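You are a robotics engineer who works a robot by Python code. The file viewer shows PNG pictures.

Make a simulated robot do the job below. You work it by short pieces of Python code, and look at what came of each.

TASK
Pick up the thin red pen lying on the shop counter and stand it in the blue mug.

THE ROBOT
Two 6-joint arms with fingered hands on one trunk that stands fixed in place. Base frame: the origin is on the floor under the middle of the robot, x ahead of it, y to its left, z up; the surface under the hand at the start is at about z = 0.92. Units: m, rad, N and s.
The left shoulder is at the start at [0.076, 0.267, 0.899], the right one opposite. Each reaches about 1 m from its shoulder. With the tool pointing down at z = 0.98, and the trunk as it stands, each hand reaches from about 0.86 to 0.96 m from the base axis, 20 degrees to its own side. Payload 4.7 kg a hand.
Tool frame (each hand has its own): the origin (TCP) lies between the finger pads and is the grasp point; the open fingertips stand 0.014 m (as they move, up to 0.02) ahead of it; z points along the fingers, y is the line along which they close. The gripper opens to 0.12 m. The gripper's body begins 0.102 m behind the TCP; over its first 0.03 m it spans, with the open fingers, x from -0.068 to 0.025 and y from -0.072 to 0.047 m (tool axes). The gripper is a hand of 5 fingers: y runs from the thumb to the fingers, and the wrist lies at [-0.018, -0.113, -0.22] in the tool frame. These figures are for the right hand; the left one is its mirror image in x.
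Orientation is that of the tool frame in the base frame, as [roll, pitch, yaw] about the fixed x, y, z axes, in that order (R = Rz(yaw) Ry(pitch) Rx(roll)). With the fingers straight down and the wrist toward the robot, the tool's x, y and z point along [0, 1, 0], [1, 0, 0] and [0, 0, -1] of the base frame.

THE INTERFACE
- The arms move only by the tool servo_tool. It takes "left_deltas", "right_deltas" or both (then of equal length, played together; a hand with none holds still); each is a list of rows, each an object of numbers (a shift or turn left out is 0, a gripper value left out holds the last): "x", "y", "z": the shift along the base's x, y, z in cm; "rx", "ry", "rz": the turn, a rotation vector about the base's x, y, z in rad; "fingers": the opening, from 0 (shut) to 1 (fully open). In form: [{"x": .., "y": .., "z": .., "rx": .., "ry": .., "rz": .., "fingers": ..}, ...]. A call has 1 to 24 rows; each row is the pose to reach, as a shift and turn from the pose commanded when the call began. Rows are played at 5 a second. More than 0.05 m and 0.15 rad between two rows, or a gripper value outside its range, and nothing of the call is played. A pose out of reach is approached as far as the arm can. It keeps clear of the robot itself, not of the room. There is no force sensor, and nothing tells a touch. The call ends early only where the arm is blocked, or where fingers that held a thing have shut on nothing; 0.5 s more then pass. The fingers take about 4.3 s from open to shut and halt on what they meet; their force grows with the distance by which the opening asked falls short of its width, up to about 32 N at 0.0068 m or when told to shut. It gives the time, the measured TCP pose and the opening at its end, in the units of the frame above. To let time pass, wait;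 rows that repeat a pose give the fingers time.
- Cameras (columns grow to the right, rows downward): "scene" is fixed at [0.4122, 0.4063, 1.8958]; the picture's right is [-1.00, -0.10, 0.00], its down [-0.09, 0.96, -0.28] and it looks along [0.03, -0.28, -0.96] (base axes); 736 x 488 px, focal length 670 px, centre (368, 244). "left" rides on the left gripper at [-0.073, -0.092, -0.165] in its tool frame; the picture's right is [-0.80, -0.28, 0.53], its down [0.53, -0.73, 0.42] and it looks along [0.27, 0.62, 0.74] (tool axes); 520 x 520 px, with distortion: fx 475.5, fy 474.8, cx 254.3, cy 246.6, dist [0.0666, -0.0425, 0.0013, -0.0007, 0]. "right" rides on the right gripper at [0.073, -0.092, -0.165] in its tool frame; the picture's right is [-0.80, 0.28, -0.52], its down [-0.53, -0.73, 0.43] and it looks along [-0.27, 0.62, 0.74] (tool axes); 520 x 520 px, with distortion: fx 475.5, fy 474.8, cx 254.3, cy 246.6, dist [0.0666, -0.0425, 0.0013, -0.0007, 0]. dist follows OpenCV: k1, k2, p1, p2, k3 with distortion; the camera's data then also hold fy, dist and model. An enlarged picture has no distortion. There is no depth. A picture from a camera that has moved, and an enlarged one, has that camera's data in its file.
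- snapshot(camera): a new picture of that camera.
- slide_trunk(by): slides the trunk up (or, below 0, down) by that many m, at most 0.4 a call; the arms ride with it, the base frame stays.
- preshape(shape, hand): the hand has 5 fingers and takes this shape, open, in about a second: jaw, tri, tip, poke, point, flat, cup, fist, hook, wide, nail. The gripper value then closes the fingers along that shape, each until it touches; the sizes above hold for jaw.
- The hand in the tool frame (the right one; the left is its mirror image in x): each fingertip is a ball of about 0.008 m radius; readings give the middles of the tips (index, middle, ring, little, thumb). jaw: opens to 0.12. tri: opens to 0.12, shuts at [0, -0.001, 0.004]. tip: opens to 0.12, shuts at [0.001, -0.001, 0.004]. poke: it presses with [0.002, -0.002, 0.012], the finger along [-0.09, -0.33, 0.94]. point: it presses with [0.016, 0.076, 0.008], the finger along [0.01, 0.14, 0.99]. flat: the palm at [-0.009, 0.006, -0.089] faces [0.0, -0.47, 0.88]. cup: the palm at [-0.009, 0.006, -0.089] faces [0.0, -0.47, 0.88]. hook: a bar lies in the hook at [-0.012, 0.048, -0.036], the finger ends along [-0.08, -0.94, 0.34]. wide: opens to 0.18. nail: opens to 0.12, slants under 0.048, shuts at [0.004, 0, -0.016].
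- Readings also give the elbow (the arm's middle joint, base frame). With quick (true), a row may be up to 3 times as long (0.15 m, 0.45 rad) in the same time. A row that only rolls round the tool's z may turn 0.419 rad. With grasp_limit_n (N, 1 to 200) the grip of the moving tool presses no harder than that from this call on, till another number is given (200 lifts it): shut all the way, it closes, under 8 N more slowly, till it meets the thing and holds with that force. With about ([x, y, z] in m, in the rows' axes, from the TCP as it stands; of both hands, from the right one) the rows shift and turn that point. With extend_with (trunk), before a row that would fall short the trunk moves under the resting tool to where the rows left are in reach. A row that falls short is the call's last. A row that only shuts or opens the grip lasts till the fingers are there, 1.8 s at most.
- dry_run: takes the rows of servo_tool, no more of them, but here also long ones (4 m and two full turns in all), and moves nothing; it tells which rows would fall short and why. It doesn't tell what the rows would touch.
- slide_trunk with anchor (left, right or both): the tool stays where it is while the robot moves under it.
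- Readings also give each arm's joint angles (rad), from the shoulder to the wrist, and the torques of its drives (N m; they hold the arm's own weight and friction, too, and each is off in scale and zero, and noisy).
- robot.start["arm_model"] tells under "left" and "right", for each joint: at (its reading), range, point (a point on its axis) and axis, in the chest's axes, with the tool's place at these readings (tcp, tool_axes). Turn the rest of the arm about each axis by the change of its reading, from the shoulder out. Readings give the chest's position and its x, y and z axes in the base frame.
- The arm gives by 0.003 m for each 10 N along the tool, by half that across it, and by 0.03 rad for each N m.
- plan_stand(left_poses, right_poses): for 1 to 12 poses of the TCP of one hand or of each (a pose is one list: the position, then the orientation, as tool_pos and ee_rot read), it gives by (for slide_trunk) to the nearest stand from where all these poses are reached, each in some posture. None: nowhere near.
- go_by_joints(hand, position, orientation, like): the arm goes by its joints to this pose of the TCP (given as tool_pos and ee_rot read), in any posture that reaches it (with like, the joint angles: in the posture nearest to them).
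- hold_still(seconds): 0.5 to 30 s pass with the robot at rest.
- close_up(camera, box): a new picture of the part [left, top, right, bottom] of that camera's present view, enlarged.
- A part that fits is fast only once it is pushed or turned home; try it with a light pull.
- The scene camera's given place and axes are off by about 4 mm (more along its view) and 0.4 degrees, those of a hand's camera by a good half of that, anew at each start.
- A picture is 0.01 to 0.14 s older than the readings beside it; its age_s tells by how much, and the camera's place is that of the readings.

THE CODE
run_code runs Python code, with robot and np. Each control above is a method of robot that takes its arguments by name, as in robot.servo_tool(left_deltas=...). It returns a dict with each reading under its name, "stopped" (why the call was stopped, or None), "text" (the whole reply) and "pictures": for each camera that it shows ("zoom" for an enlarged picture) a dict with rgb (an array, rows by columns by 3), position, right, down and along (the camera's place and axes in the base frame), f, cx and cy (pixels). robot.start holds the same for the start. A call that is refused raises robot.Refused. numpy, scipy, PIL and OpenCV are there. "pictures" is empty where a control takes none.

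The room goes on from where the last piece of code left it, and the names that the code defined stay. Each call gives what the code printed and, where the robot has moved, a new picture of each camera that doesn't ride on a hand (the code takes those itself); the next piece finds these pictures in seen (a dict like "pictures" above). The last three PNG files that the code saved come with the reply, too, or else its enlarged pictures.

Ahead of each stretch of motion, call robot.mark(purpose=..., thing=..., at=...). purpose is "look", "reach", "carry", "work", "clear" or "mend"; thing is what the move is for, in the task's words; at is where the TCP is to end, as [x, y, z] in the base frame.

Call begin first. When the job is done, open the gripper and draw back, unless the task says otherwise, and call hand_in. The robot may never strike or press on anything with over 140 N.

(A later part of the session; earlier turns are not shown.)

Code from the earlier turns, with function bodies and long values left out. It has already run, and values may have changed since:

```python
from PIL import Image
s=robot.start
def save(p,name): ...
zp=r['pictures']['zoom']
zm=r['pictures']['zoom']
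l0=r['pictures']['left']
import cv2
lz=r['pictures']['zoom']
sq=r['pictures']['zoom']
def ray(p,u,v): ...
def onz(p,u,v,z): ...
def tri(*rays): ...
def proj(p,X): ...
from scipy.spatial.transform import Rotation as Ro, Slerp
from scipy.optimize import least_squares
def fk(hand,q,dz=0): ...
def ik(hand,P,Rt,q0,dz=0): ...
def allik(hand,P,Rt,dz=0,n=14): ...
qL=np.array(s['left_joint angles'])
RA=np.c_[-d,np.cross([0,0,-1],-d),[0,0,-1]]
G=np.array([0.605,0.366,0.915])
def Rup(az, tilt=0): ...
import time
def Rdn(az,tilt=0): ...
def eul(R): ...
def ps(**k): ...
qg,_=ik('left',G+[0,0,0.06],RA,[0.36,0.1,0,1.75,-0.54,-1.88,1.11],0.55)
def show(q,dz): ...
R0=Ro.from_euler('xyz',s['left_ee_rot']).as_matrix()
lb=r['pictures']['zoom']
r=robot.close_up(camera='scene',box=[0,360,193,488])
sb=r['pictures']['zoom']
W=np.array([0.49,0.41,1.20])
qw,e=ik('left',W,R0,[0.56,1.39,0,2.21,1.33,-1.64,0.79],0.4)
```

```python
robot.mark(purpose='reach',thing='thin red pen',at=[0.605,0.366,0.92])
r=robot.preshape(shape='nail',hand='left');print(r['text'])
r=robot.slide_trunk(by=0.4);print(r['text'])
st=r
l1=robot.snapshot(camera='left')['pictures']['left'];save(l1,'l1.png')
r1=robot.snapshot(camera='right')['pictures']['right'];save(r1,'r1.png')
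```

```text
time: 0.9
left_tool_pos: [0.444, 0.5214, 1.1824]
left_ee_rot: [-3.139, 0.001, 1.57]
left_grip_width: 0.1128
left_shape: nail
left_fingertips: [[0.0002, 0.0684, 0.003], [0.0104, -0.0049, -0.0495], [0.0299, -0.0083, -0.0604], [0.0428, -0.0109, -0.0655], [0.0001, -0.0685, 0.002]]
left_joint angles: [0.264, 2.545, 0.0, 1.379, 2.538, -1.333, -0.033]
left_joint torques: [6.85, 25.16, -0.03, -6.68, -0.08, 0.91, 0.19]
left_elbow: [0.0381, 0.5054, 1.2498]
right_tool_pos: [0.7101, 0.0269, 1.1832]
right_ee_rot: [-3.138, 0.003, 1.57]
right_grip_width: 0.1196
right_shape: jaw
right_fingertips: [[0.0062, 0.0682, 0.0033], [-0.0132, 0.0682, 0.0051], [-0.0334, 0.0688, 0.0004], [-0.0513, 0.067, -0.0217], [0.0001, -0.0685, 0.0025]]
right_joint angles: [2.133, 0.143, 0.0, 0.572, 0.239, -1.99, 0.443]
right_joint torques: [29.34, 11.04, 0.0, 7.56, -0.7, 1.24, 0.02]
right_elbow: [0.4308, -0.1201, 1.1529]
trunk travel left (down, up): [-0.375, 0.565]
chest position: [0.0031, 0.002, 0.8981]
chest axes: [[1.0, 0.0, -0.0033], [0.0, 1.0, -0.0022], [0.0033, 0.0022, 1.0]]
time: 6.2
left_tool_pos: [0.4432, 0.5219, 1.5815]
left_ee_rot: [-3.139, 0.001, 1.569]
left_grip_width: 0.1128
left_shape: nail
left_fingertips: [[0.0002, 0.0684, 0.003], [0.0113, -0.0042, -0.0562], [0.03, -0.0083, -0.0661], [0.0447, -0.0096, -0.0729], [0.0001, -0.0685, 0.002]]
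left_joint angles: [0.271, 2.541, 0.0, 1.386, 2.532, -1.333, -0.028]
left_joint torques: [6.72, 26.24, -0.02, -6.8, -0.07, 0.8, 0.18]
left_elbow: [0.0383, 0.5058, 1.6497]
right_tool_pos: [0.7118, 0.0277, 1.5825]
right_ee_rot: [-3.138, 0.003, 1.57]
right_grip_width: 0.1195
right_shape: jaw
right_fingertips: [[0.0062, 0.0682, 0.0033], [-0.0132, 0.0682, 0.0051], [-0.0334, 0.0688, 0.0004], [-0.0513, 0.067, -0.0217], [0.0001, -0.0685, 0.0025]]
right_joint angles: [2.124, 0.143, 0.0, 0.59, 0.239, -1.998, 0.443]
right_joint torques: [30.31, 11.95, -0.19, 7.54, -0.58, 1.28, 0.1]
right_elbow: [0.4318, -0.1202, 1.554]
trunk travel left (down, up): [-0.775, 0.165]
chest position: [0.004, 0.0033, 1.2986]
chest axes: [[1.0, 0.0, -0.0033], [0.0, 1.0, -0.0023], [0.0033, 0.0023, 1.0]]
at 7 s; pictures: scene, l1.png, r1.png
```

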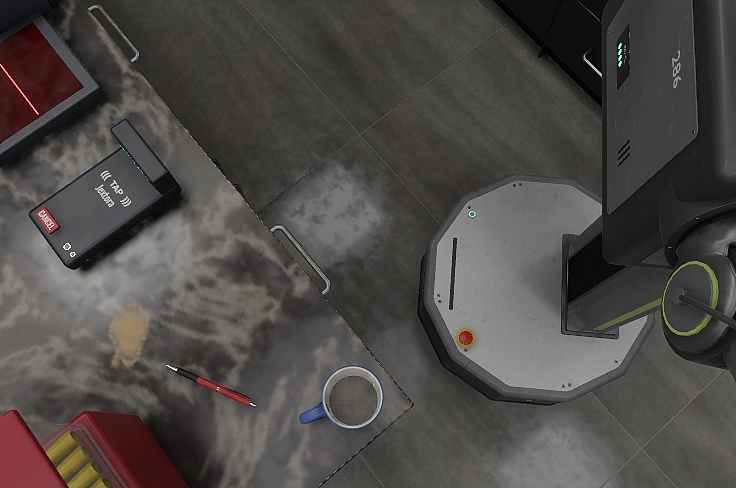

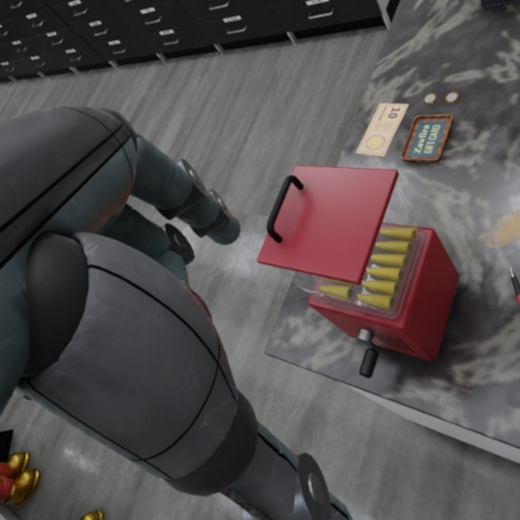

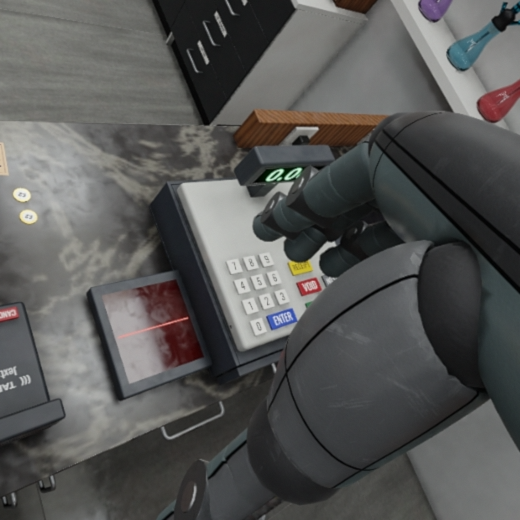

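```python
print('lid',tri(ray(sq,24,331),ray(l1,398,171)),onz(l1,360,281,1.265),onz(l1,258,260,1.265))
robot.mark(purpose='reach',thing='thin red pen',at=[0.605,0.366,0.92])
def brief(r):
    print(r['stopped'],{k:r[k] for k in ('time','left_tool_pos','left_ee_rot','left_grip_width','left_joint angles','left_joint torques','left_elbow','chest position')},'tips',r['left_fingertips'][0],r['left_fingertips'][4])
r=robot.go_by_joints(hand='left',position=W.tolist(),orientation=eul(R0),like=qw.tolist());brief(r);st=r
l2=robot.snapshot(camera='left')['pictures']['left'];save(l2,'l2.png')
if r['stopped'] is None and np.abs(np.array(r['left_joint angles'])-qw).max()<0.15:
    r=robot.slide_trunk(by=0.155,anchor='left');brief(r);st=r;print(r['text'][:200])
    l3=robot.snapshot(camera='left')['pictures']['left'];save(l3,'l3.png')
```

```text
lid (array([0.7487, 0.4112, 1.246 ]), [np.float64(0.0001267746466317568), np.float64(0.00012677464663177215)]) [0.6291 0.5166 1.265 ] [0.7357 0.6236 1.265 ]
None {'time': 12.1, 'left_tool_pos': [0.4898, 0.4108, 1.2003], 'left_ee_rot': [-3.139, 0.003, 1.57], 'left_grip_width': 0.1128, 'left_joint angles': [0.574, 1.388, 0.0, 2.382, 1.333, -1.681, 0.951], 'left_joint torques': [14.8, 29.12, 0.05, -2.04, -0.86, 0.43, 0.26], 'left_elbow': [0.2179, 0.6702, 1.2719], 'chest position': [0.0055, 0.0038, 1.2979]} tips [0.0002, 0.0684, 0.003] [0.0001, -0.0685, 0.002]
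None {'time': 15.2, 'left_tool_pos': [0.4891, 0.4088, 1.1988], 'left_ee_rot': [-3.139, 0.003, 1.57], 'left_grip_width': 0.1128, 'left_joint angles': [0.232, 1.082, 0.0, 2.428, 0.911, -1.646, 0.791], 'left_joint torques': [12.53, 27.69, 0.18, 2.02, -0.91, 0.59, 0.17], 'left_elbow': [0.1767, 0.6386, 1.2687], 'chest position': [0.0064, 0.0041, 1.4531]} tips [0.0002, 0.0684, 0.003] [0.0001, -0.0685, 0.002]
time: 15.2
left_tool_pos: [0.4891, 0.4088, 1.1988]
left_ee_rot: [-3.139, 0.003, 1.57]
left_grip_width: 0.1128
left_shape: nail
left_fingertips: [[0.0002, 0.0684, 0.003], [0.0113, -0.0042, -0.0562], [0
at 15 s; pictures: scene, l2.png, l3.png
```

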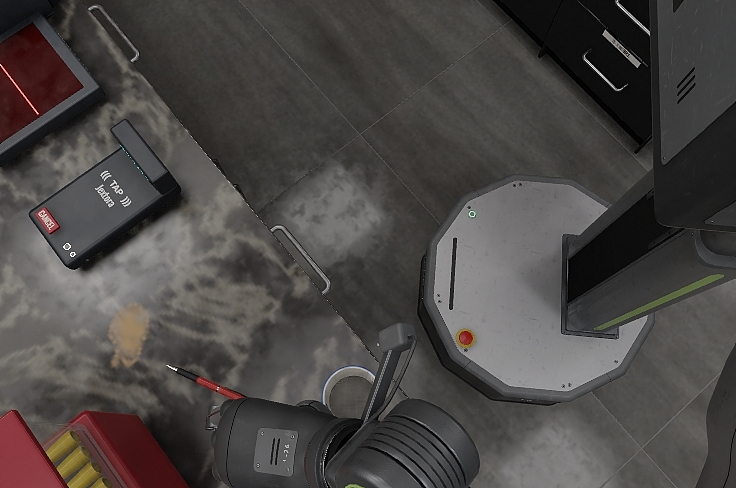

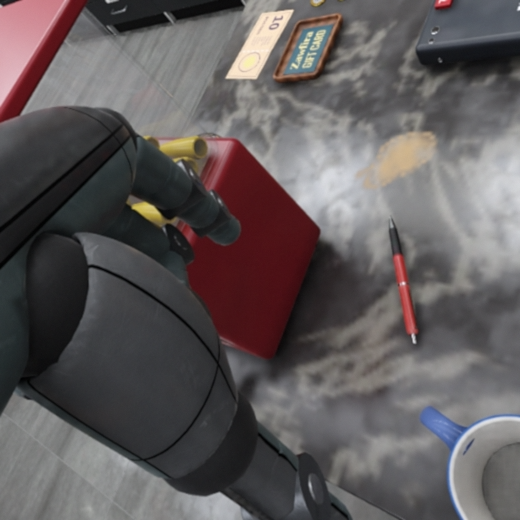

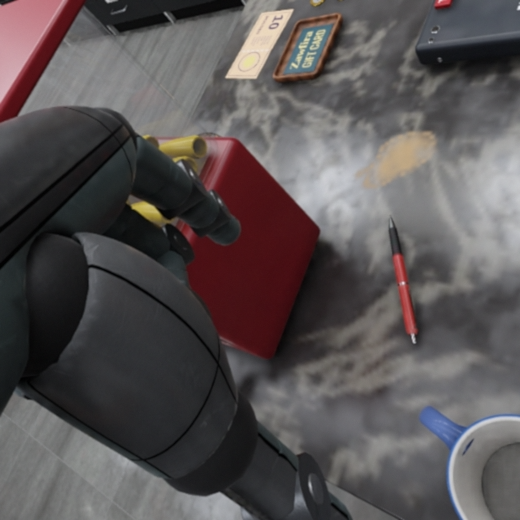

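```python
l3z=robot.close_up(camera='left',box=[330,205,480,355])['pictures']['zoom'];save(l3z,'l3z.png')
l3m=robot.close_up(camera='left',box=[390,390,520,520])['pictures']['zoom'];save(l3m,'l3m.png')
```

```text
at 18 s; pictures: l3z.png, l3m.png
```

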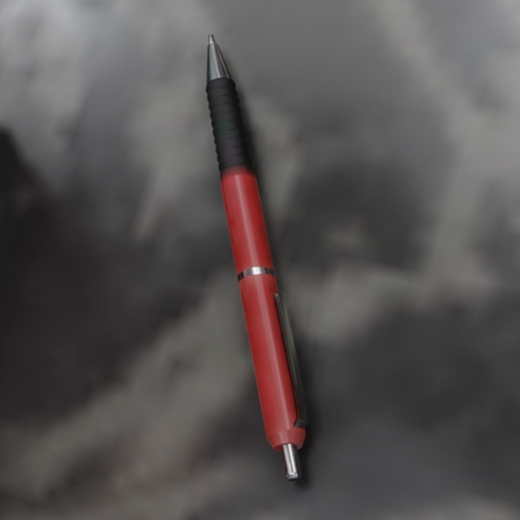

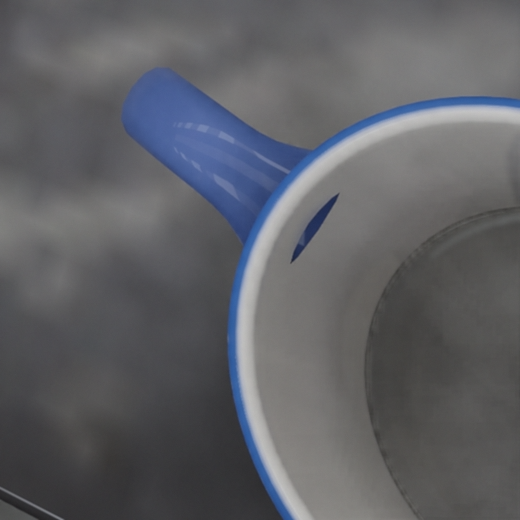

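```python
obs={'tip':[(zp,95,141),(lz,261.5,25),(l3z,211,35)],'end':[(zp,599,370),(lz,408,491),(l3z,294,477)]}
for k,o in obs.items():
    print(k,'hand',tri(*[ray(*x) for x in o[1:]]),'\n  sc+l3',tri(ray(*o[0]),ray(*o[2])),'\n  all',tri(*[ray(*x) for x in o])[0])
def circ(P):
    P=np.array(P)[:,:2];A=np.c_[2*P,np.ones(len(P))];c=np.linalg.lstsq(A,(P**2).sum(1),rcond=None)[0]
    return c[:2],np.sqrt(c[2]+c[:2]@c[:2])
def blue_outer(p,c,angs,r0,r1):
    im=p['rgb'].astype(float);b=cv2.GaussianBlur(im[...,2]-im[...,0],(0,0),0.8);out=[]
    from scipy.ndimage import map_coordinates as mc
    for a in angs:
        rr=np.arange(r0,r1,0.25);u=c[0]+rr*np.cos(a);v=c[1]+rr*np.sin(a)
        ok=(u>1)&(u<im.shape[1]-2)&(v>1)&(v<im.shape[0]-2);rr,u,v=rr[ok],u[ok],v[ok]
        if len(rr)<10: continue
        x=mc(b,[v,u],order=1);m=x>x.max()/2
        if x.max()<30 or m.sum()>70 or m[-1]: continue
        i=np.where(m)[0][-1];out.append((u[i],v[i]))
    return out
e1=blue_outer(zm,(411,266),np.linspace(0,2*np.pi,120),150,210)
e2=blue_outer(l3m,(480,370),np.linspace(0,2*np.pi,160),200,320)
print(len(e1),len(e2))
for z in (0.98,0.99,1.0,1.01,1.02):
    print(z,circ([onz(zm,*q,z) for q in e1]),circ([onz(l3m,*q,z) for q in e2]))
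for z in (0.90,0.91,0.92,0.93):
    print(z,circ([onz(zm,*q,z) for q in [(281,283),(552,283),(416,144),(416,423)]]),circ([onz(l3m,*q,z) for q in [(519,207),(470,216),(420,245),(380,299),(365,365),(375,435),(400,490),(422,518)]]))
print('spot',tri(ray(zm,261,297),ray(l3m,339,193)),tri(ray(zm,283,355),ray(l3m,291,264)))
```

```text
tip hand (array([0.7017, 0.3365, 0.9258]), [np.float64(0.000610669214502515), np.float64(0.0006106692145025322)]) 
  sc+l3 (array([0.7133, 0.3337, 0.9113]), [np.float64(0.0031440089667789423), np.float64(0.0031440089667788113)]) 
  all [0.7127 0.3334 0.912 ]
end hand (array([0.5681, 0.3813, 0.9225]), [np.float64(0.0008824767763608686), np.float64(0.0008824767763608112)]) 
  sc+l3 (array([0.5723, 0.3788, 0.9193]), [np.float64(0.0038696434690220125), np.float64(0.0038696434690222033)]) 
  all [0.574  0.3791 0.9113]
111 50
0.98 (array([0.438 , 0.3535]), np.float64(0.04164688731615331)) (array([0.4344, 0.3637]), np.float64(0.04393405513075333))
0.99 (array([0.4377, 0.354 ]), np.float64(0.04119212768177759)) (array([0.4335, 0.3631]), np.float64(0.04279439092502469))
1.0 (array([0.4374, 0.3546]), np.float64(0.04073736804740546)) (array([0.4327, 0.3624]), np.float64(0.041654726719294544))
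1.01 (array([0.4372, 0.3552]), np.float64(0.04028260841302807)) (array([0.4318, 0.3617]), np.float64(0.04051506251356686))
1.02 (array([0.4369, 0.3558]), np.float64(0.03982784877865153)) (array([0.4309, 0.361 ]), np.float64(0.039375398307843985))
0.9 (array([0.4382, 0.3534]), np.float64(0.03507229612627503)) (array([0.4341, 0.3628]), np.float64(0.03571889103965389))
0.91 (array([0.438 , 0.3539]), np.float64(0.034720093915726113)) (array([0.4334, 0.3623]), np.float64(0.034951567923873036))
0.92 (array([0.4377, 0.3544]), np.float64(0.03436789170517995)) (array([0.4327, 0.3617]), np.float64(0.03418424480809102))
0.93 (array([0.4374, 0.355 ]), np.float64(0.03401568949463497)) (array([0.432 , 0.3612]), np.float64(0.03341692169231773))
spot (array([0.4678, 0.3682, 1.0058]), [np.float64(0.0038475577334868617), np.float64(0.003847557733486798)]) (array([0.4609, 0.3803, 1.01  ]), [np.float64(0.003753362972361983), np.float64(0.0037533629723617173)])
at 18 s; pictures: none, as the robot has not moved
```

```python
def pose(r): return np.array(r['left_tool_pos']),Ro.from_euler('xyz',r['left_ee_rot']).as_matrix()
def mkrows(P0,R0_,poses,fing=None):
    rows=[]
    for i,(P,R_) in enumerate(poses):
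        dv=(P-P0)*100;rv=Ro.from_matrix(R_@R0_.T).as_rotvec()
        row=dict(x=dv[0],y=dv[1],z=dv[2],rx=rv[0],ry=rv[1],rz=rv[2])
        if fing is not None and fing[i] is not None: row['fingers']=fing[i]
        rows.append({k:float(v) for k,v in row.items()})
    return rows
MC=np.array([0.434,0.359]);ZR=1.015;ZT=0.912
def d_mug(p):
    a=np.linalg.norm(p[:2]-MC)-0.041;b=p[2]-ZR
    d1=np.hypot(max(a,0),max(b,0))
    h=np.array([0.492,0.383]);a=np.linalg.norm(p[:2]-h)-0.016
    return min(d1,np.hypot(max(a,0),max(p[2]-1.005,0)))
def d_box(p):
    u=np.array([1,1])/2**.5;v=np.array([-1,1])/2**.5;c=np.array([0.738,0.407])
    a=(p[:2]-c)@u;b=(p[:2]-c)@v
    return np.linalg.norm([max(-a,a-0.16,0),max(-b,b-0.16,0),max(p[2]-1.27,0)])
handpts=[([0,0.02,0],0.01),([0,-0.02,0],0.01),([0,0.04,-0.04],0.012),([0.03,0.035,-0.04],0.014),([0.055,0.025,-0.055],0.014),([0.05,0.0,-0.11],0.025),([0.05,-0.05,-0.15],0.025),([-0.005,0.01,-0.11],0.025),([-0.005,-0.055,-0.11],0.025),([0,-0.05,-0.05],0.015),([0.018,-0.07,-0.165],0.04),([0.018,-0.113,-0.22],0.055),([-0.073,-0.092,-0.165],0.025)]
def check(poses,q,dz=0.555,extra=[]):
    for P,R_ in poses:
        q,e=ik('left',P,R_,q,dz);pts=fk('left',q,dz)[2]
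        S=[(P+R_@np.array(a),r_) for a,r_ in handpts+extra]+[(pts[3]+(pts[5]-pts[3])*t,0.055) for t in np.linspace(0,1,8)]
        print(P.round(3),q.round(2),round(e,3),'mug %.3f box %.3f tab %.3f'%(min(d_mug(p)-r_ for p,r_ in S),min(d_box(p)-r_ for p,r_ in S),min(p[2]-r_-ZT for p,r_ in S)))
    return q
sm=lambda t:t*t*(3-2*t)
P0,Rc=pose(st)
H=np.array([0.600,0.368,0.962])
N=18;poses=[]
for i in range(1,N+1):
    t=i/N;u=0.5*t+0.5*sm(t)
    P=P0+(H-P0)*np.array([1-(1-u)**1.7,1-(1-u)**2.5,u])
    poses.append((P,Slerp([0,1],Ro.from_matrix([Rc,RA]))(u**1.2).as_matrix()))
check(poses,st['left_joint angles'])
rows=mkrows(P0,Rc,poses,[max(0.2,1-0.8*(i+1)/15) for i in range(N)])
print(robot.dry_run(left_deltas=rows)['text'])
```

```text
[0.495 0.406 1.191] [ 0.24  1.01  0.    2.4   0.86 -1.69  0.75] 0.0 mug 0.167 box 0.107 tab 0.269
[0.502 0.402 1.182] [ 0.26  0.94  0.    2.39  0.79 -1.75  0.74] 0.0 mug 0.158 box 0.104 tab 0.253
[0.511 0.398 1.17 ] [ 0.27  0.85  0.    2.37  0.71 -1.8   0.72] 0.0 mug 0.148 box 0.101 tab 0.228
[0.52  0.393 1.158] [ 0.28  0.77  0.    2.35  0.61 -1.86  0.69] 0.0 mug 0.136 box 0.098 tab 0.203
[0.529 0.389 1.144] [ 0.28  0.68  0.    2.33  0.5  -1.9   0.67] 0.0 mug 0.124 box 0.096 tab 0.179
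[0.539 0.385 1.129] [ 0.29  0.59  0.    2.3   0.37 -1.92  0.64] 0.0 mug 0.113 box 0.094 tab 0.158
[0.548 0.381 1.113] [ 0.29  0.51  0.    2.26  0.25 -1.94  0.63] 0.0 mug 0.100 box 0.093 tab 0.140
[0.557 0.378 1.097] [ 0.29  0.43  0.    2.22  0.12 -1.94  0.62] 0.0 mug 0.088 box 0.091 tab 0.125
[0.566 0.375 1.08 ] [ 0.29  0.36  0.    2.17  0.   -1.92  0.63] 0.0 mug 0.077 box 0.089 tab 0.114
[0.574 0.373 1.064] [ 0.29  0.3   0.    2.12 -0.11 -1.9   0.66] 0.0 mug 0.069 box 0.087 tab 0.106
[0.58  0.371 1.048] [ 0.29  0.25  0.    2.07 -0.2  -1.88  0.7 ] 0.0 mug 0.065 box 0.085 tab 0.100
[0.586 0.37  1.032] [ 0.3   0.21  0.    2.01 -0.29 -1.86  0.75] 0.0 mug 0.064 box 0.082 tab 0.097
[0.591 0.369 1.017] [ 0.3   0.18  0.    1.95 -0.36 -1.85  0.82] 0.0 mug 0.066 box 0.079 tab 0.095
[0.594 0.369 1.003] [ 0.31  0.15  0.    1.9  -0.41 -1.84  0.89] 0.0 mug 0.068 box 0.078 tab 0.081
[0.597 0.368 0.991] [ 0.32  0.13  0.    1.85 -0.46 -1.83  0.96] 0.0 mug 0.058 box 0.077 tab 0.068
[0.599 0.368 0.979] [ 0.32  0.12  0.    1.8  -0.49 -1.83  1.02] 0.0 mug 0.050 box 0.077 tab 0.057
[0.6   0.368 0.97 ] [ 0.33  0.11  0.    1.76 -0.52 -1.83  1.08] 0.0 mug 0.044 box 0.077 tab 0.048
[0.6   0.368 0.962] [ 0.33  0.1   0.    1.73 -0.54 -1.84  1.13] 0.0 mug 0.040 box 0.078 tab 0.040
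every row is in reach
left fingertips at the last pose, as now bent (base frame): [[0.622, 0.434, 0.96], [0.589, 0.369, 1.019], [0.57, 0.371, 1.029], [0.556, 0.373, 1.036], [0.58, 0.304, 0.961]]
at 20 s; pictures: scene
```

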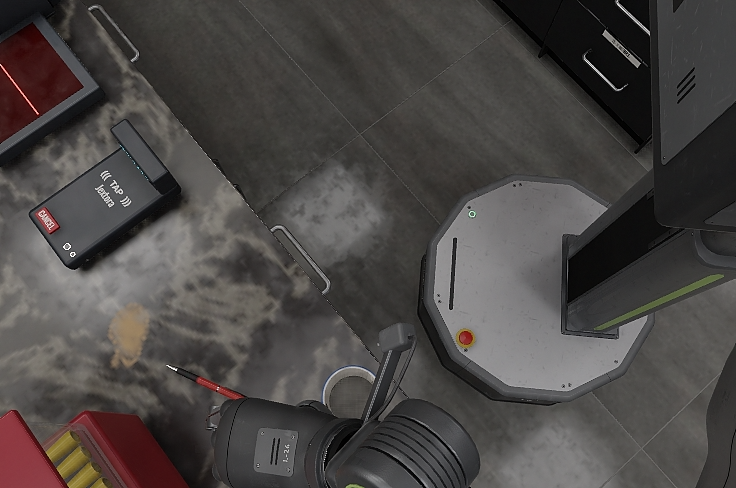

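```python
def carry(Pg,Rg,Pe,yaw,pitch,N,h0=0.0):
    out=[]
    for i in range(1,N+1):
        t=i/N;u=0.6*t+0.4*sm(t)
        P=Pg+(Pe-Pg)*np.array([sm(u),sm(u),1-(1-u)**1.8])
        R_=Ro.from_euler('z',yaw*u).as_matrix()@Rg@Ro.from_euler('y',-pitch*u).as_matrix()
        out.append((P,R_))
    return out
cp=carry(np.array([0.6,0.368,0.95]),RA,np.array([0.45,0.359,1.16]),np.radians(-162),np.radians(75),24)
print(cp[-1][1])
q=check(cp,qg,extra=[([-0.115,0,0],0.003),([-0.06,0,0],0.006)])
pl=[(cp[-1][0]-[0,0,h],cp[-1][1]) for h in (0.04,0.08,0.125)]
check(pl,q)
seq=poses[2::3]+[(np.array([0.6,0.368,0.91]),RA),(np.array([0.6,0.368,0.95]),RA)]+cp[1::2]+pl
print(len(seq),robot.dry_run(left_deltas=mkrows(P0,Rc,seq))['text'])
```

```text
[[ 0.2588  0.001  -0.9659]
 [ 0.0002 -1.     -0.0009]
 [-0.9659  0.     -0.2588]]
[0.6   0.368 0.96 ] [ 0.3   0.11  0.    1.77 -0.49 -1.78  1.09] 0.0 mug 0.042 box 0.077 tab 0.038
[0.599 0.368 0.971] [ 0.27  0.13  0.    1.84 -0.43 -1.74  1.04] 0.0 mug 0.046 box 0.077 tab 0.049
[0.596 0.368 0.984] [ 0.24  0.17  0.    1.91 -0.34 -1.71  0.98] 0.0 mug 0.053 box 0.078 tab 0.062
[0.593 0.368 0.996] [ 0.21  0.22  0.    1.98 -0.21 -1.68  0.94] 0.0 mug 0.060 box 0.079 tab 0.074
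[0.588 0.367 1.01 ] [ 0.18  0.29  0.    2.04 -0.06 -1.63  0.92] 0.0 mug 0.060 box 0.082 tab 0.088
[0.583 0.367 1.023] [ 0.15  0.38  0.    2.09  0.11 -1.58  0.9 ] 0.0 mug 0.056 box 0.084 tab 0.099
[0.575 0.367 1.037] [ 0.12  0.48  0.    2.11  0.3  -1.49  0.89] 0.0 mug 0.054 box 0.085 tab 0.114
[0.567 0.366 1.051] [ 0.09  0.59  0.    2.12  0.5  -1.38  0.87] 0.0 mug 0.054 box 0.086 tab 0.129
[0.557 0.365 1.064] [ 0.07  0.7   0.    2.1   0.71 -1.26  0.8 ] 0.0 mug 0.059 box 0.085 tab 0.142
[0.547 0.365 1.076] [ 0.05  0.79  0.    2.07  0.93 -1.15  0.69] 0.0 mug 0.066 box 0.082 tab 0.154
[0.536 0.364 1.088] [ 0.05  0.86  0.    2.01  1.17 -1.08  0.53] 0.0 mug 0.074 box 0.077 tab 0.166
[0.525 0.364 1.1  ] [ 0.06  0.9   0.    1.94  1.41 -1.08  0.33] 0.0 mug 0.080 box 0.073 tab 0.178
[0.514 0.363 1.11 ] [ 0.09  0.92  0.    1.86  1.61 -1.15  0.16] 0.0 mug 0.087 box 0.069 tab 0.188
[0.503 0.362 1.12 ] [ 0.14  0.91  0.    1.77  1.75 -1.26  0.02] 0.0 mug 0.095 box 0.068 tab 0.194
[0.493 0.362 1.128] [ 0.19  0.89  0.    1.69  1.85 -1.41 -0.08] 0.0 mug 0.103 box 0.068 tab 0.197
[0.483 0.361 1.135] [ 0.25  0.86  0.    1.61  1.91 -1.57 -0.14] 0.0 mug 0.110 box 0.058 tab 0.200
[0.475 0.36  1.142] [ 0.31  0.81  0.    1.53  1.94 -1.73 -0.17] 0.0 mug 0.115 box 0.042 tab 0.201
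[0.467 0.36  1.147] [ 0.37  0.77  0.    1.45  1.96 -1.88 -0.19] 0.0 mug 0.114 box 0.019 tab 0.202
[0.462 0.36  1.151] [ 0.41  0.72  0.    1.39  1.97 -2.01 -0.19] 0.002 mug 0.113 box -0.006 tab 0.202
[0.457 0.359 1.155] [ 0.39  0.72  0.    1.44  2.02 -2.01 -0.16] 0.034 mug 0.113 box -0.031 tab 0.202
[0.454 0.359 1.157] [ 0.38  0.71  0.    1.49  2.06 -2.01 -0.12] 0.063 mug 0.110 box -0.055 tab 0.201
[0.451 0.359 1.159] [ 0.36  0.71  0.    1.53  2.1  -2.01 -0.08] 0.09 mug 0.107 box -0.055 tab 0.199
[0.45  0.359 1.16 ] [ 0.35  0.7   0.    1.56  2.13 -2.01 -0.04] 0.115 mug 0.104 box -0.055 tab 0.196
[0.45  0.359 1.16 ] [ 0.35  0.7   0.    1.59  2.17 -2.01 -0.  ] 0.136 mug 0.102 box -0.051 tab 0.193
[0.45  0.359 1.12 ] [ 0.31  0.67  0.    1.55  2.06 -2.01 -0.11] 0.145 mug 0.067 box -0.051 tab 0.155
[0.45  0.359 1.08 ] [ 0.29  0.64  0.    1.48  1.96 -2.01 -0.22] 0.153 mug 0.039 box -0.051 tab 0.115
[0.45  0.359 1.035] [ 0.28  0.59  0.    1.38  1.81 -2.01 -0.36] 0.16 mug 0.010 box -0.051 tab 0.070
23 left hand would fall short: row 18, 19, 20, 21, 22, 23 (row 18: joint 5 at its end (1 is at the shoulder); short by 0.005 m and 0.122 rad; no clear posture reaches the last pose from here; with extend_with the robot looks for a place from which the rows are in reach)
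left fingertips at the last pose, as now bent (base frame): [[0.448, 0.292, 1.035], [0.508, 0.364, 1.04], [0.522, 0.368, 1.024], [0.533, 0.37, 1.013], [0.449, 0.429, 1.036]]
at 22 s; pictures: scene
```

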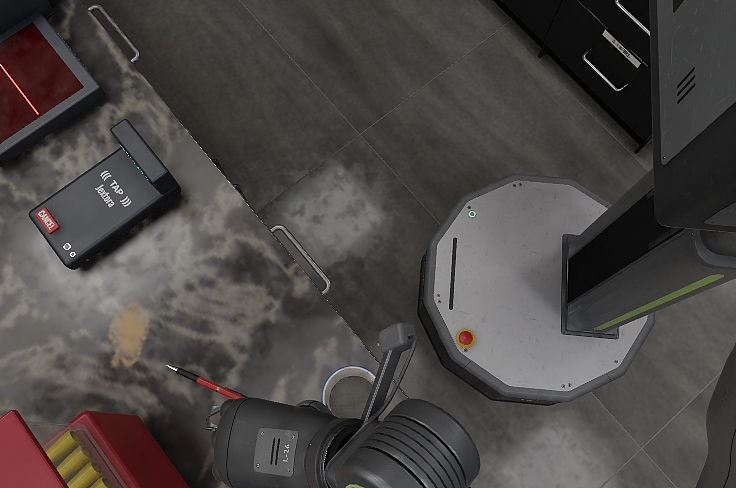

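```python
def carry(Pg,Rg,Pe,yaw,pitch,N,pw=1.0):
    out=[]
    for i in range(1,N+1):
        t=i/N;u=0.8*t+0.2*sm(t)
        P=Pg+(Pe-Pg)*np.array([sm(u**1.5),sm(u**1.5),1-(1-u)**1.8])
        R_=Ro.from_euler('z',yaw*u).as_matrix()@Rg@Ro.from_euler('y',pitch*u**pw).as_matrix()
        out.append((P,R_))
    return out
cp=carry(np.array([0.6,0.368,0.95]),RA,np.array([0.45,0.359,1.16]),np.radians(-165),np.radians(75),24)
print(cp[-1][1])
q=check(cp,qg,extra=[([-0.115,0,0],0.003),([-0.06,0,0],0.006)])
pl=[(cp[-1][0]-[0,0,h],cp[-1][1]) for h in (0.04,0.08,0.125)]
check(pl,q)
seq=poses[2::3]+[(np.array([0.6,0.368,0.91]),RA),(np.array([0.6,0.368,0.95]),RA)]+cp[1::2]+pl
print(len(seq),robot.dry_run(left_deltas=mkrows(P0,Rc,seq))['text'])
```

```text
[[ 0.2585 -0.0514  0.9646]
 [-0.0133 -0.9987 -0.0496]
 [ 0.9659  0.     -0.2588]]
[0.6   0.368 0.963] [ 0.33  0.1   0.    1.73 -0.52 -1.82  1.03] 0.0 mug 0.048 box 0.075 tab 0.041
[0.6   0.368 0.976] [ 0.34  0.11  0.    1.76 -0.51 -1.83  0.9 ] 0.0 mug 0.060 box 0.074 tab 0.050
[0.599 0.368 0.989] [ 0.35  0.12  0.    1.79 -0.5  -1.84  0.77] 0.0 mug 0.065 box 0.073 tab 0.058
[0.599 0.368 1.003] [ 0.36  0.12  0.    1.83 -0.5  -1.84  0.63] 0.0 mug 0.068 box 0.074 tab 0.065
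[0.597 0.368 1.016] [ 0.36  0.12  0.    1.86 -0.49 -1.84  0.49] 0.0 mug 0.069 box 0.076 tab 0.073
[0.595 0.368 1.029] [ 0.36  0.12  0.    1.9  -0.49 -1.83  0.35] 0.0 mug 0.068 box 0.077 tab 0.080
[0.592 0.367 1.042] [ 0.35  0.11  0.    1.95 -0.49 -1.82  0.2 ] 0.0 mug 0.069 box 0.080 tab 0.087
[0.587 0.367 1.055] [ 0.34  0.1   0.    2.   -0.48 -1.81  0.05] 0.0 mug 0.071 box 0.084 tab 0.093
[0.582 0.367 1.067] [ 0.32  0.1   0.    2.06 -0.46 -1.79 -0.1 ] 0.0 mug 0.074 box 0.091 tab 0.093
[0.575 0.366 1.078] [ 0.3   0.09  0.    2.13 -0.44 -1.76 -0.24] 0.0 mug 0.078 box 0.099 tab 0.089
[0.566 0.366 1.089] [ 0.27  0.09  0.    2.2  -0.4  -1.73 -0.38] 0.0 mug 0.084 box 0.109 tab 0.084
[0.557 0.365 1.1  ] [ 0.23  0.1   0.    2.27 -0.34 -1.7  -0.51] 0.0 mug 0.085 box 0.121 tab 0.080
[0.547 0.365 1.109] [ 0.19  0.11  0.    2.34 -0.27 -1.67 -0.62] 0.0 mug 0.073 box 0.135 tab 0.075
[0.535 0.364 1.118] [ 0.14  0.15  0.    2.41 -0.17 -1.63 -0.72] 0.0 mug 0.056 box 0.151 tab 0.072
[0.523 0.363 1.126] [ 0.08  0.2   0.    2.48 -0.06 -1.58 -0.79] 0.0 mug 0.041 box 0.167 tab 0.072
[0.511 0.363 1.133] [ 0.02  0.27  0.    2.51  0.05 -1.49 -0.84] 0.005 mug 0.031 box 0.180 tab 0.076
[0.499 0.362 1.14 ] [-0.05  0.37  0.    2.51  0.18 -1.34 -0.87] 0.016 mug 0.028 box 0.190 tab 0.088
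[0.487 0.361 1.145] [-0.14  0.5   0.    2.51  0.31 -1.15 -0.9 ] 0.022 mug 0.030 box 0.196 tab 0.111
[0.477 0.361 1.15 ] [-0.22  0.62  0.    2.51  0.42 -0.97 -0.95] 0.02 mug 0.031 box 0.202 tab 0.134
[0.468 0.36  1.153] [-0.29  0.72  0.    2.51  0.51 -0.8  -1.01] 0.014 mug 0.032 box 0.207 tab 0.135
[0.46  0.36  1.156] [-0.35  0.81  0.    2.51  0.6  -0.66 -1.09] 0.003 mug 0.032 box 0.211 tab 0.135
[0.455 0.359 1.158] [-0.4   0.89  0.    2.48  0.77 -0.5  -1.26] 0.0 mug 0.032 box 0.214 tab 0.135
[0.451 0.359 1.16 ] [-0.43  0.96  0.    2.42  1.09 -0.37 -1.6 ] 0.0 mug 0.032 box 0.215 tab 0.135
[0.45  0.359 1.16 ] [-0.44  1.    0.    2.35  1.58 -0.32 -2.11] 0.0 mug 0.031 box 0.214 tab 0.134
[0.45  0.359 1.12 ] [-0.44  0.87  0.    2.27  1.67 -0.42 -2.31] 0.0 mug 0.095 box 0.214 tab 0.155
[0.45  0.359 1.08 ] [-0.44  0.76  0.    2.18  1.75 -0.5  -2.49] 0.0 mug 0.055 box 0.214 tab 0.115
[0.45  0.359 1.035] [-0.43  0.66  0.    2.07  1.82 -0.57 -2.67] 0.0 mug 0.010 box 0.214 tab 0.070
23 left hand would fall short: row 16, 17, 18, 19, 20, 21 (row 16: joint 3 at its end (1 is at the shoulder); short by 0.007 m and 0.052 rad; another posture of the arm reaches the last pose; with extend_with the robot looks for a place from which the rows are in reach)
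left fingertips at the last pose, as now bent (base frame): [[0.45, 0.292, 1.035], [0.4, 0.367, 1.061], [0.395, 0.371, 1.082], [0.392, 0.373, 1.097], [0.456, 0.429, 1.036]]
at 24 s; pictures: scene
```

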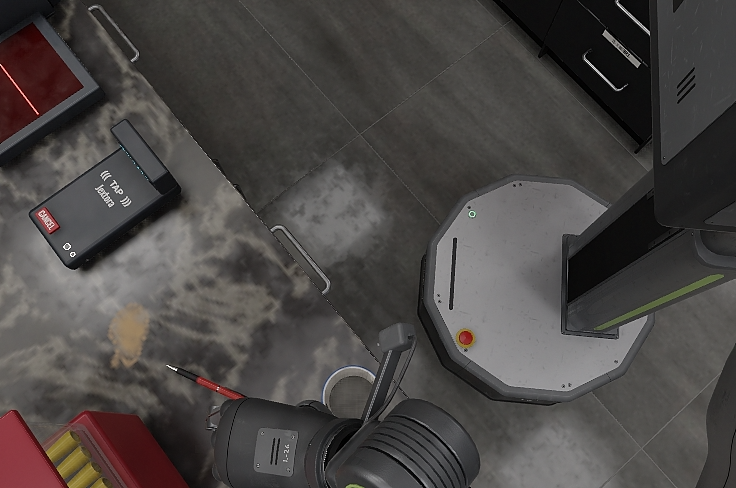

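```python
robot.mark(purpose='reach',thing='thin red pen',at=[0.600,0.368,0.92])
r=robot.servo_tool(left_deltas=rows);brief(r);st=r
l4=robot.snapshot(camera='left')['pictures']['left'];save(l4,'l4.png')
a=proj(l4,[0.71,0.333,0.917]);b=proj(l4,[0.572,0.379,0.917]);print(a,b)
```

```text
None {'time': 27.8, 'left_tool_pos': [0.5984, 0.3699, 0.962], 'left_ee_rot': [3.139, -0.004, 2.825], 'left_grip_width': 0.0239, 'left_joint angles': [0.326, 0.099, 0.0, 1.756, -0.541, -1.85, 1.115], 'left_joint torques': [18.06, 7.54, -0.01, 7.77, -1.08, 0.43, 0.25], 'left_elbow': [0.2409, 0.3005, 1.0592], 'chest position': [0.0065, 0.0007, 1.452]} tips [-0.0031, 0.0208, -0.0148] [-0.0033, -0.0213, -0.0176]
[544.5301 247.4913] [261.5832 400.502 ]
at 28 s; pictures: scene, l4.png
```

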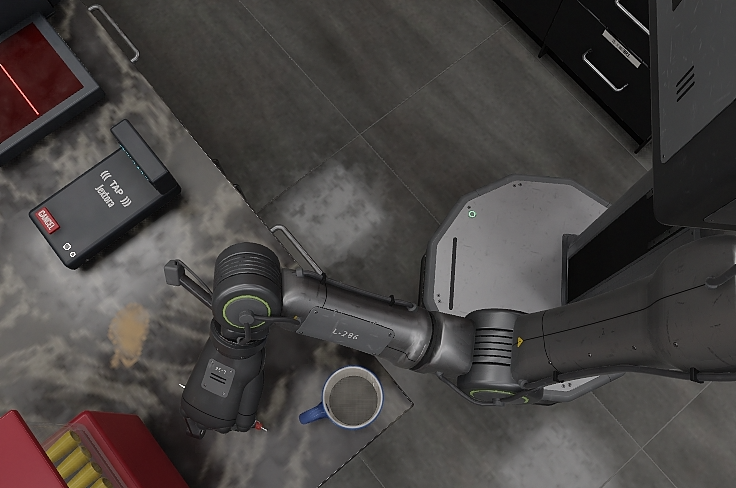

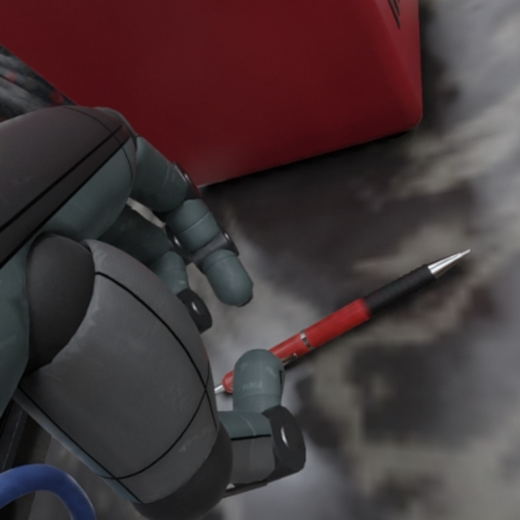

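```python
l4z=robot.close_up(camera='left',box=[190,170,490,470])['pictures']['zoom'];save(l4z,'l4z.png')
s4z=robot.close_up(camera='scene',box=[160,360,290,447])['pictures']['zoom'];save(s4z,'s4z.png')
l4b=robot.snapshot(camera='left')['pictures']['left'];save(l4b,'l4b.png')
print(l4b['position'],l4['position'])
print(proj(l4,[0.7404,0.4068,0.912]),proj(l4,[0.627,0.519,0.912]))
```

```text
[0.6412 0.2596 1.1282] [0.6412 0.2596 1.1286]
[455.7537 134.4484] [213.7453 196.8752]
at 28 s; pictures: l4z.png, s4z.png, l4b.png
```

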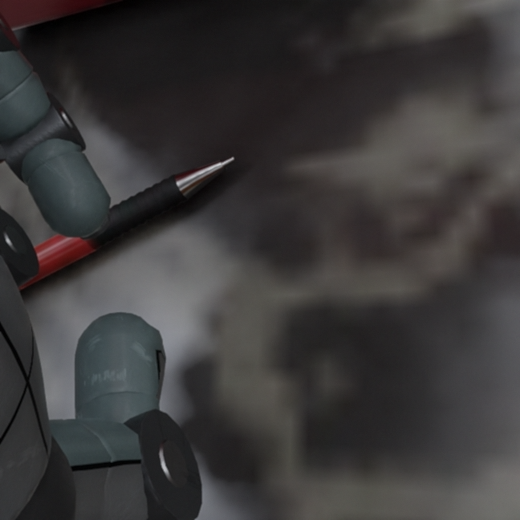

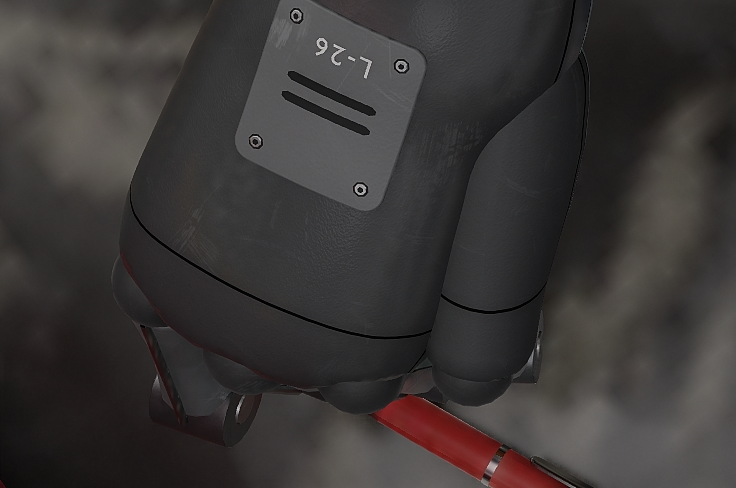

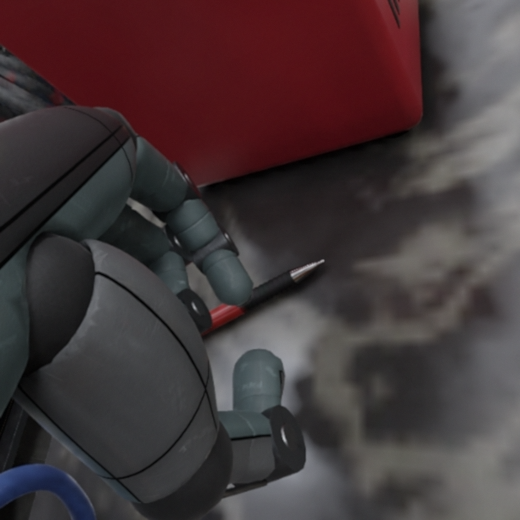

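```python
s5=robot.snapshot(camera='scene')['pictures']['scene'];save(s5,'s5.png')
time.sleep(1.0)
s5z=robot.close_up(camera='scene',box=[200,388,350,488])['pictures']['zoom'];save(s5z,'s5z.png')
l5z=robot.close_up(camera='left',box=[190,170,490,470])['pictures']['zoom'];save(l5z,'l5z.png')
```

```text
at 28 s; pictures: s5.png, s5z.png, l5z.png
```

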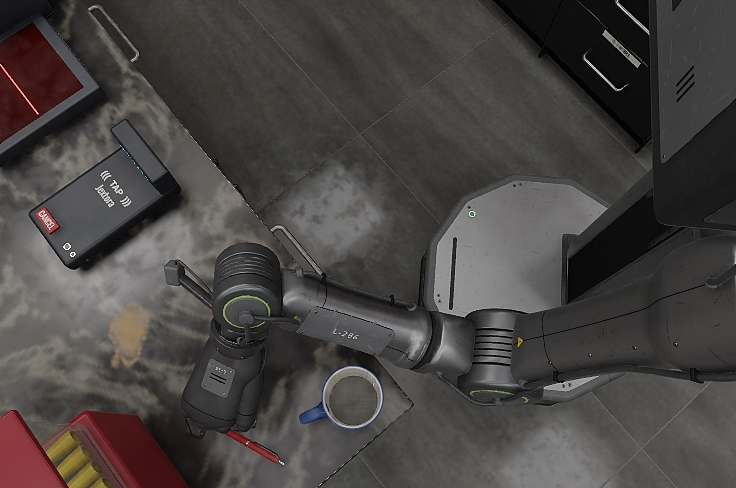

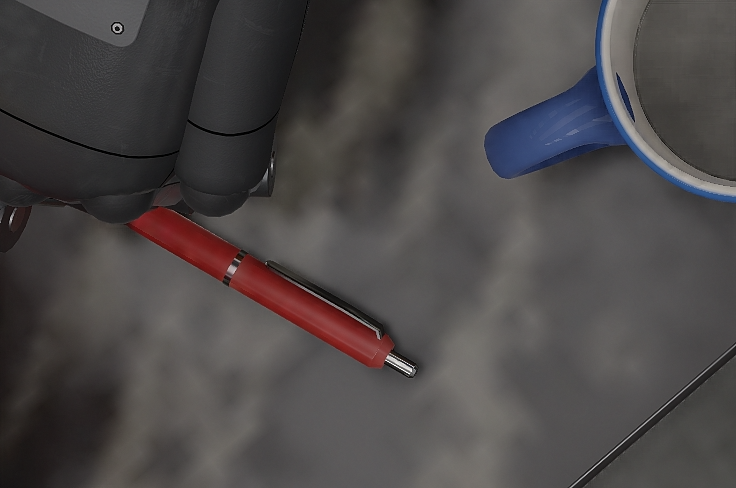

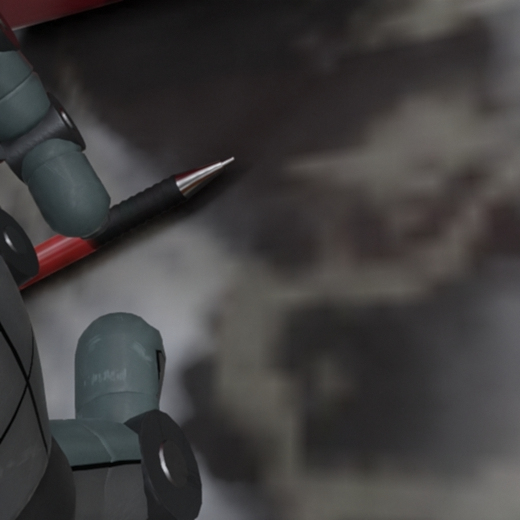

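```python
print(onz(s5z,415,371,0.917),onz(s5z,235,268,0.917),onz(l5z,234,158,0.917))
X0,X1,Y0,Y1,RES=0.36,0.90,0.15,0.62,0.0005
gx,gy=np.meshgrid(np.arange(X0,X1,RES),np.arange(Y0,Y1,RES))
def projN(p,X):
    q=X-p['position'];c=np.stack([q@p['right'],q@p['down'],q@p['along']],-1)
    x=c[...,0]/c[...,2];y=c[...,1]/c[...,2]
    bad=(c[...,2]<=0)|(x*x+y*y>1)
    if p.get('dist') is not None:
        k1,k2,p1,p2,k3=p['dist'];r2=x*x+y*y;f=1+k1*r2+k2*r2*r2
        x,y=x*f+2*p1*x*y+p2*(r2+2*x*x),y*f+p1*(r2+2*y*y)+2*p2*x*y
    u=p['cx']+p['f']*x;v=p['cy']+p.get('fy',p['f'])*y
    return np.where(bad,-9,u),np.where(bad,-9,v)
def warp(p,h):
    u,v=projN(p,np.stack([gx,gy,np.full_like(gx,h)],-1))
    return cv2.remap(p['rgb'],u.astype('f'),v.astype('f'),cv2.INTER_LINEAR)
H0=0.912
views={'sq':sq,'l0':l0,'l3':l3,'l4':l4b}
Wp={k:warp(p,H0) for k,p in views.items()}
im=np.vstack([np.hstack([Wp['sq'],Wp['l0']]),np.hstack([Wp['l3'],Wp['l4']])])
Image.fromarray(im).resize((im.shape[1]*2//3,im.shape[0]*2//3)).save('w.png')
```

```text
[0.5243 0.4493 0.917 ] [0.5794 0.4264 0.917 ] [0.6452 0.4093 0.917 ]
at 28 s; pictures: w.png
```

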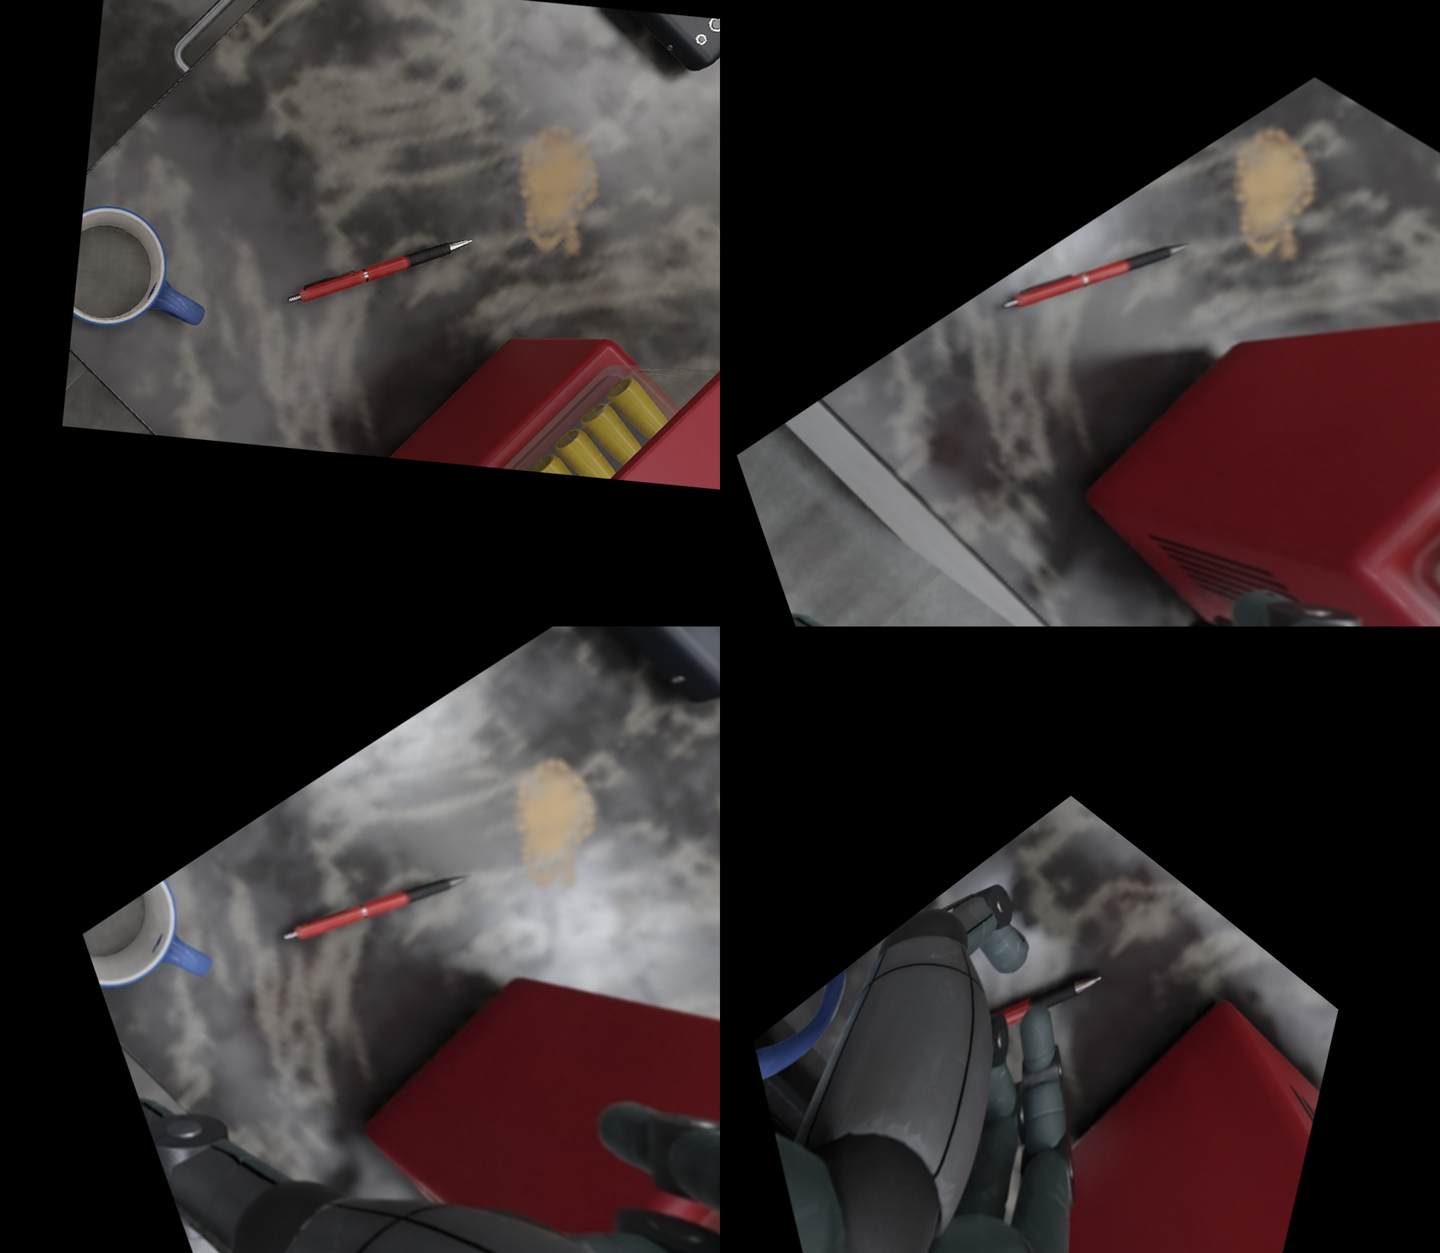

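```python
def hp(im):
    f=im.astype('f');g=f.mean(-1)
    return cv2.GaussianBlur(g,(0,0),2)-cv2.GaussianBlur(g,(0,0),10)
def valid(im):
    f=im.astype('f');m=(f.sum(-1)>25)&(f[...,0]-f[...,1]<45)&(f[...,2]-f[...,0]<30)
    return cv2.erode(m.astype('uint8'),np.ones((15,15)))
def matches(A,B,hs=30,sr=40,step=20,thr=0.8):
    a,b=hp(A),hp(B);va,vb=valid(A),valid(B);out=[]
    for y in range(hs+sr,a.shape[0]-hs-sr,step):
        for x in range(hs+sr,a.shape[1]-hs-sr,step):
            if vb[y-hs:y+hs,x-hs:x+hs].min()==0: continue
            T=b[y-hs:y+hs+1,x-hs:x+hs+1]
            if T.std()<2: continue
            c=cv2.matchTemplate(a[y-hs-sr:y+hs+sr+1,x-hs-sr:x+hs+sr+1],T,cv2.TM_CCOEFF_NORMED)
            j,i=np.unravel_index(c.argmax(),c.shape)
            if c[j,i]<thr or min(i,j)<1 or max(i,j)>2*sr-1: continue
            di=0.5*(c[j,i-1]-c[j,i+1])/(c[j,i-1]-2*c[j,i]+c[j,i+1]);dj=0.5*(c[j-1,i]-c[j+1,i])/(c[j-1,i]-2*c[j,i]+c[j+1,i])
            out.append((x+i+di-sr,y+j+dj-sr,x,y,c[j,i]))
    return np.array(out)
H0=0.92
Wp={k:warp(p,H0) for k,p in views.items()}
MT={}
for k in ('l0','l3','l4'):
    m=matches(Wp['sq'],Wp[k],thr=0.75);dd=m[:,:2]-m[:,2:4];med=np.median(dd,0);m=m[np.linalg.norm(dd-med,axis=1)<8]
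    print(k,len(m),med*RES,(m[:,:2]-m[:,2:4]).std(0)*RES)
    w=lambda xy:np.c_[X0+xy[:,0]*RES,Y0+xy[:,1]*RES,np.full(len(xy),H0)]
    MT[k]=(np.c_[projN(sq,w(m[:,:2]))],np.c_[projN(views[k],w(m[:,2:4]))])
def adj(p,c):
    B=np.c_[p['right'],p['down'],p['along']];B2=B@Ro.from_rotvec(c[3:]).as_matrix()
    o=dict(p);o['position']=p['position']+B@c[:3];o['right'],o['down'],o['along']=B2.T;return o
def onzN(p,uv,z):
    d=p['along']+((uv[:,:1]-p['cx'])/p['f'])*p['right']+((uv[:,1:]-p['cy'])/p['f'])*p['down']
    return p['position']+d*((z-p['position'][2])/d[:,2:])
def solve():
    ks=list(MT)
    def res(x):
        h=x[0];cs=x[1:7];ch=x[7:13];o=[cs/[.004,.004,.007,.006,.006,.006],ch/[.002,.002,.003,.004,.004,.004]]
        S=adj(sq,cs)
        for n,k in enumerate(ks):
            e=x[13+6*n:19+6*n];o.append(e/[.0007,.0007,.0007,.002,.002,.002])
            X=onzN(S,MT[k][0],h);o.append(((np.c_[projN(adj(views[k],ch+e),X)]-MT[k][1])/1.5).ravel())
        return np.concatenate(o)
    r=least_squares(res,np.r_[0.92,np.zeros(12+6*len(ks))],loss='soft_l1',x_scale=0.003)
    C=np.linalg.inv(r.jac.T@r.jac);print('h',r.x[0],np.sqrt(C[0,0]),'scene',r.x[1:7],'hand',r.x[7:13],'rms',r.fun.std());print(r.x[13:].reshape(-1,6))
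    return r.x
xs=solve();h=xs[0];cs=xs[1:7];ch=xs[7:13]
print(onz(adj(s5z,cs),415,371,h+.0055),onz(adj(s5z,cs),235,268,h+.0055),onz(adj(l5z,ch),234,158,h+.0055))
print('old',onz(adj(zp,cs),599,370,h+.0055),onz(adj(zp,cs),95,141,h+.0055),onz(adj(l3z,ch),294,477,h+.0055),onz(adj(l3z,ch),211,35,h+.0055))
```

```text
l0 252 [ 0.0077 -0.0051] [0.0005 0.0008]
l3 299 [ 0.0059 -0.0062] [0.0007 0.0006]
l4 54 [ 0.0102 -0.0101] [0.0004 0.0004]
h 0.922272647722752 0.002821556445825885 scene [ 0.0018  0.0025  0.001  -0.0065  0.0071 -0.    ] hand [ 0.0004 -0.0002 -0.0012 -0.0051 -0.0008  0.0002] rms 0.3117400867371076
[[ 0.0001 -0.0003  0.0003  0.0002 -0.0011 -0.0009]
 [-0.0002  0.0002 -0.0005 -0.0015  0.0001 -0.    ]
 [ 0.0001  0.      0.      0.0002  0.0007  0.001 ]]
[0.5137 0.4561 0.9278] [0.5679 0.4334 0.9278] [0.6444 0.4004 0.9278]
old [0.5633 0.3831 0.9278] [0.6983 0.3392 0.9278] [0.5645 0.3819 0.9278] [0.6984 0.3378 0.9278]
at 28 s; pictures: none, as the robot has not moved
```

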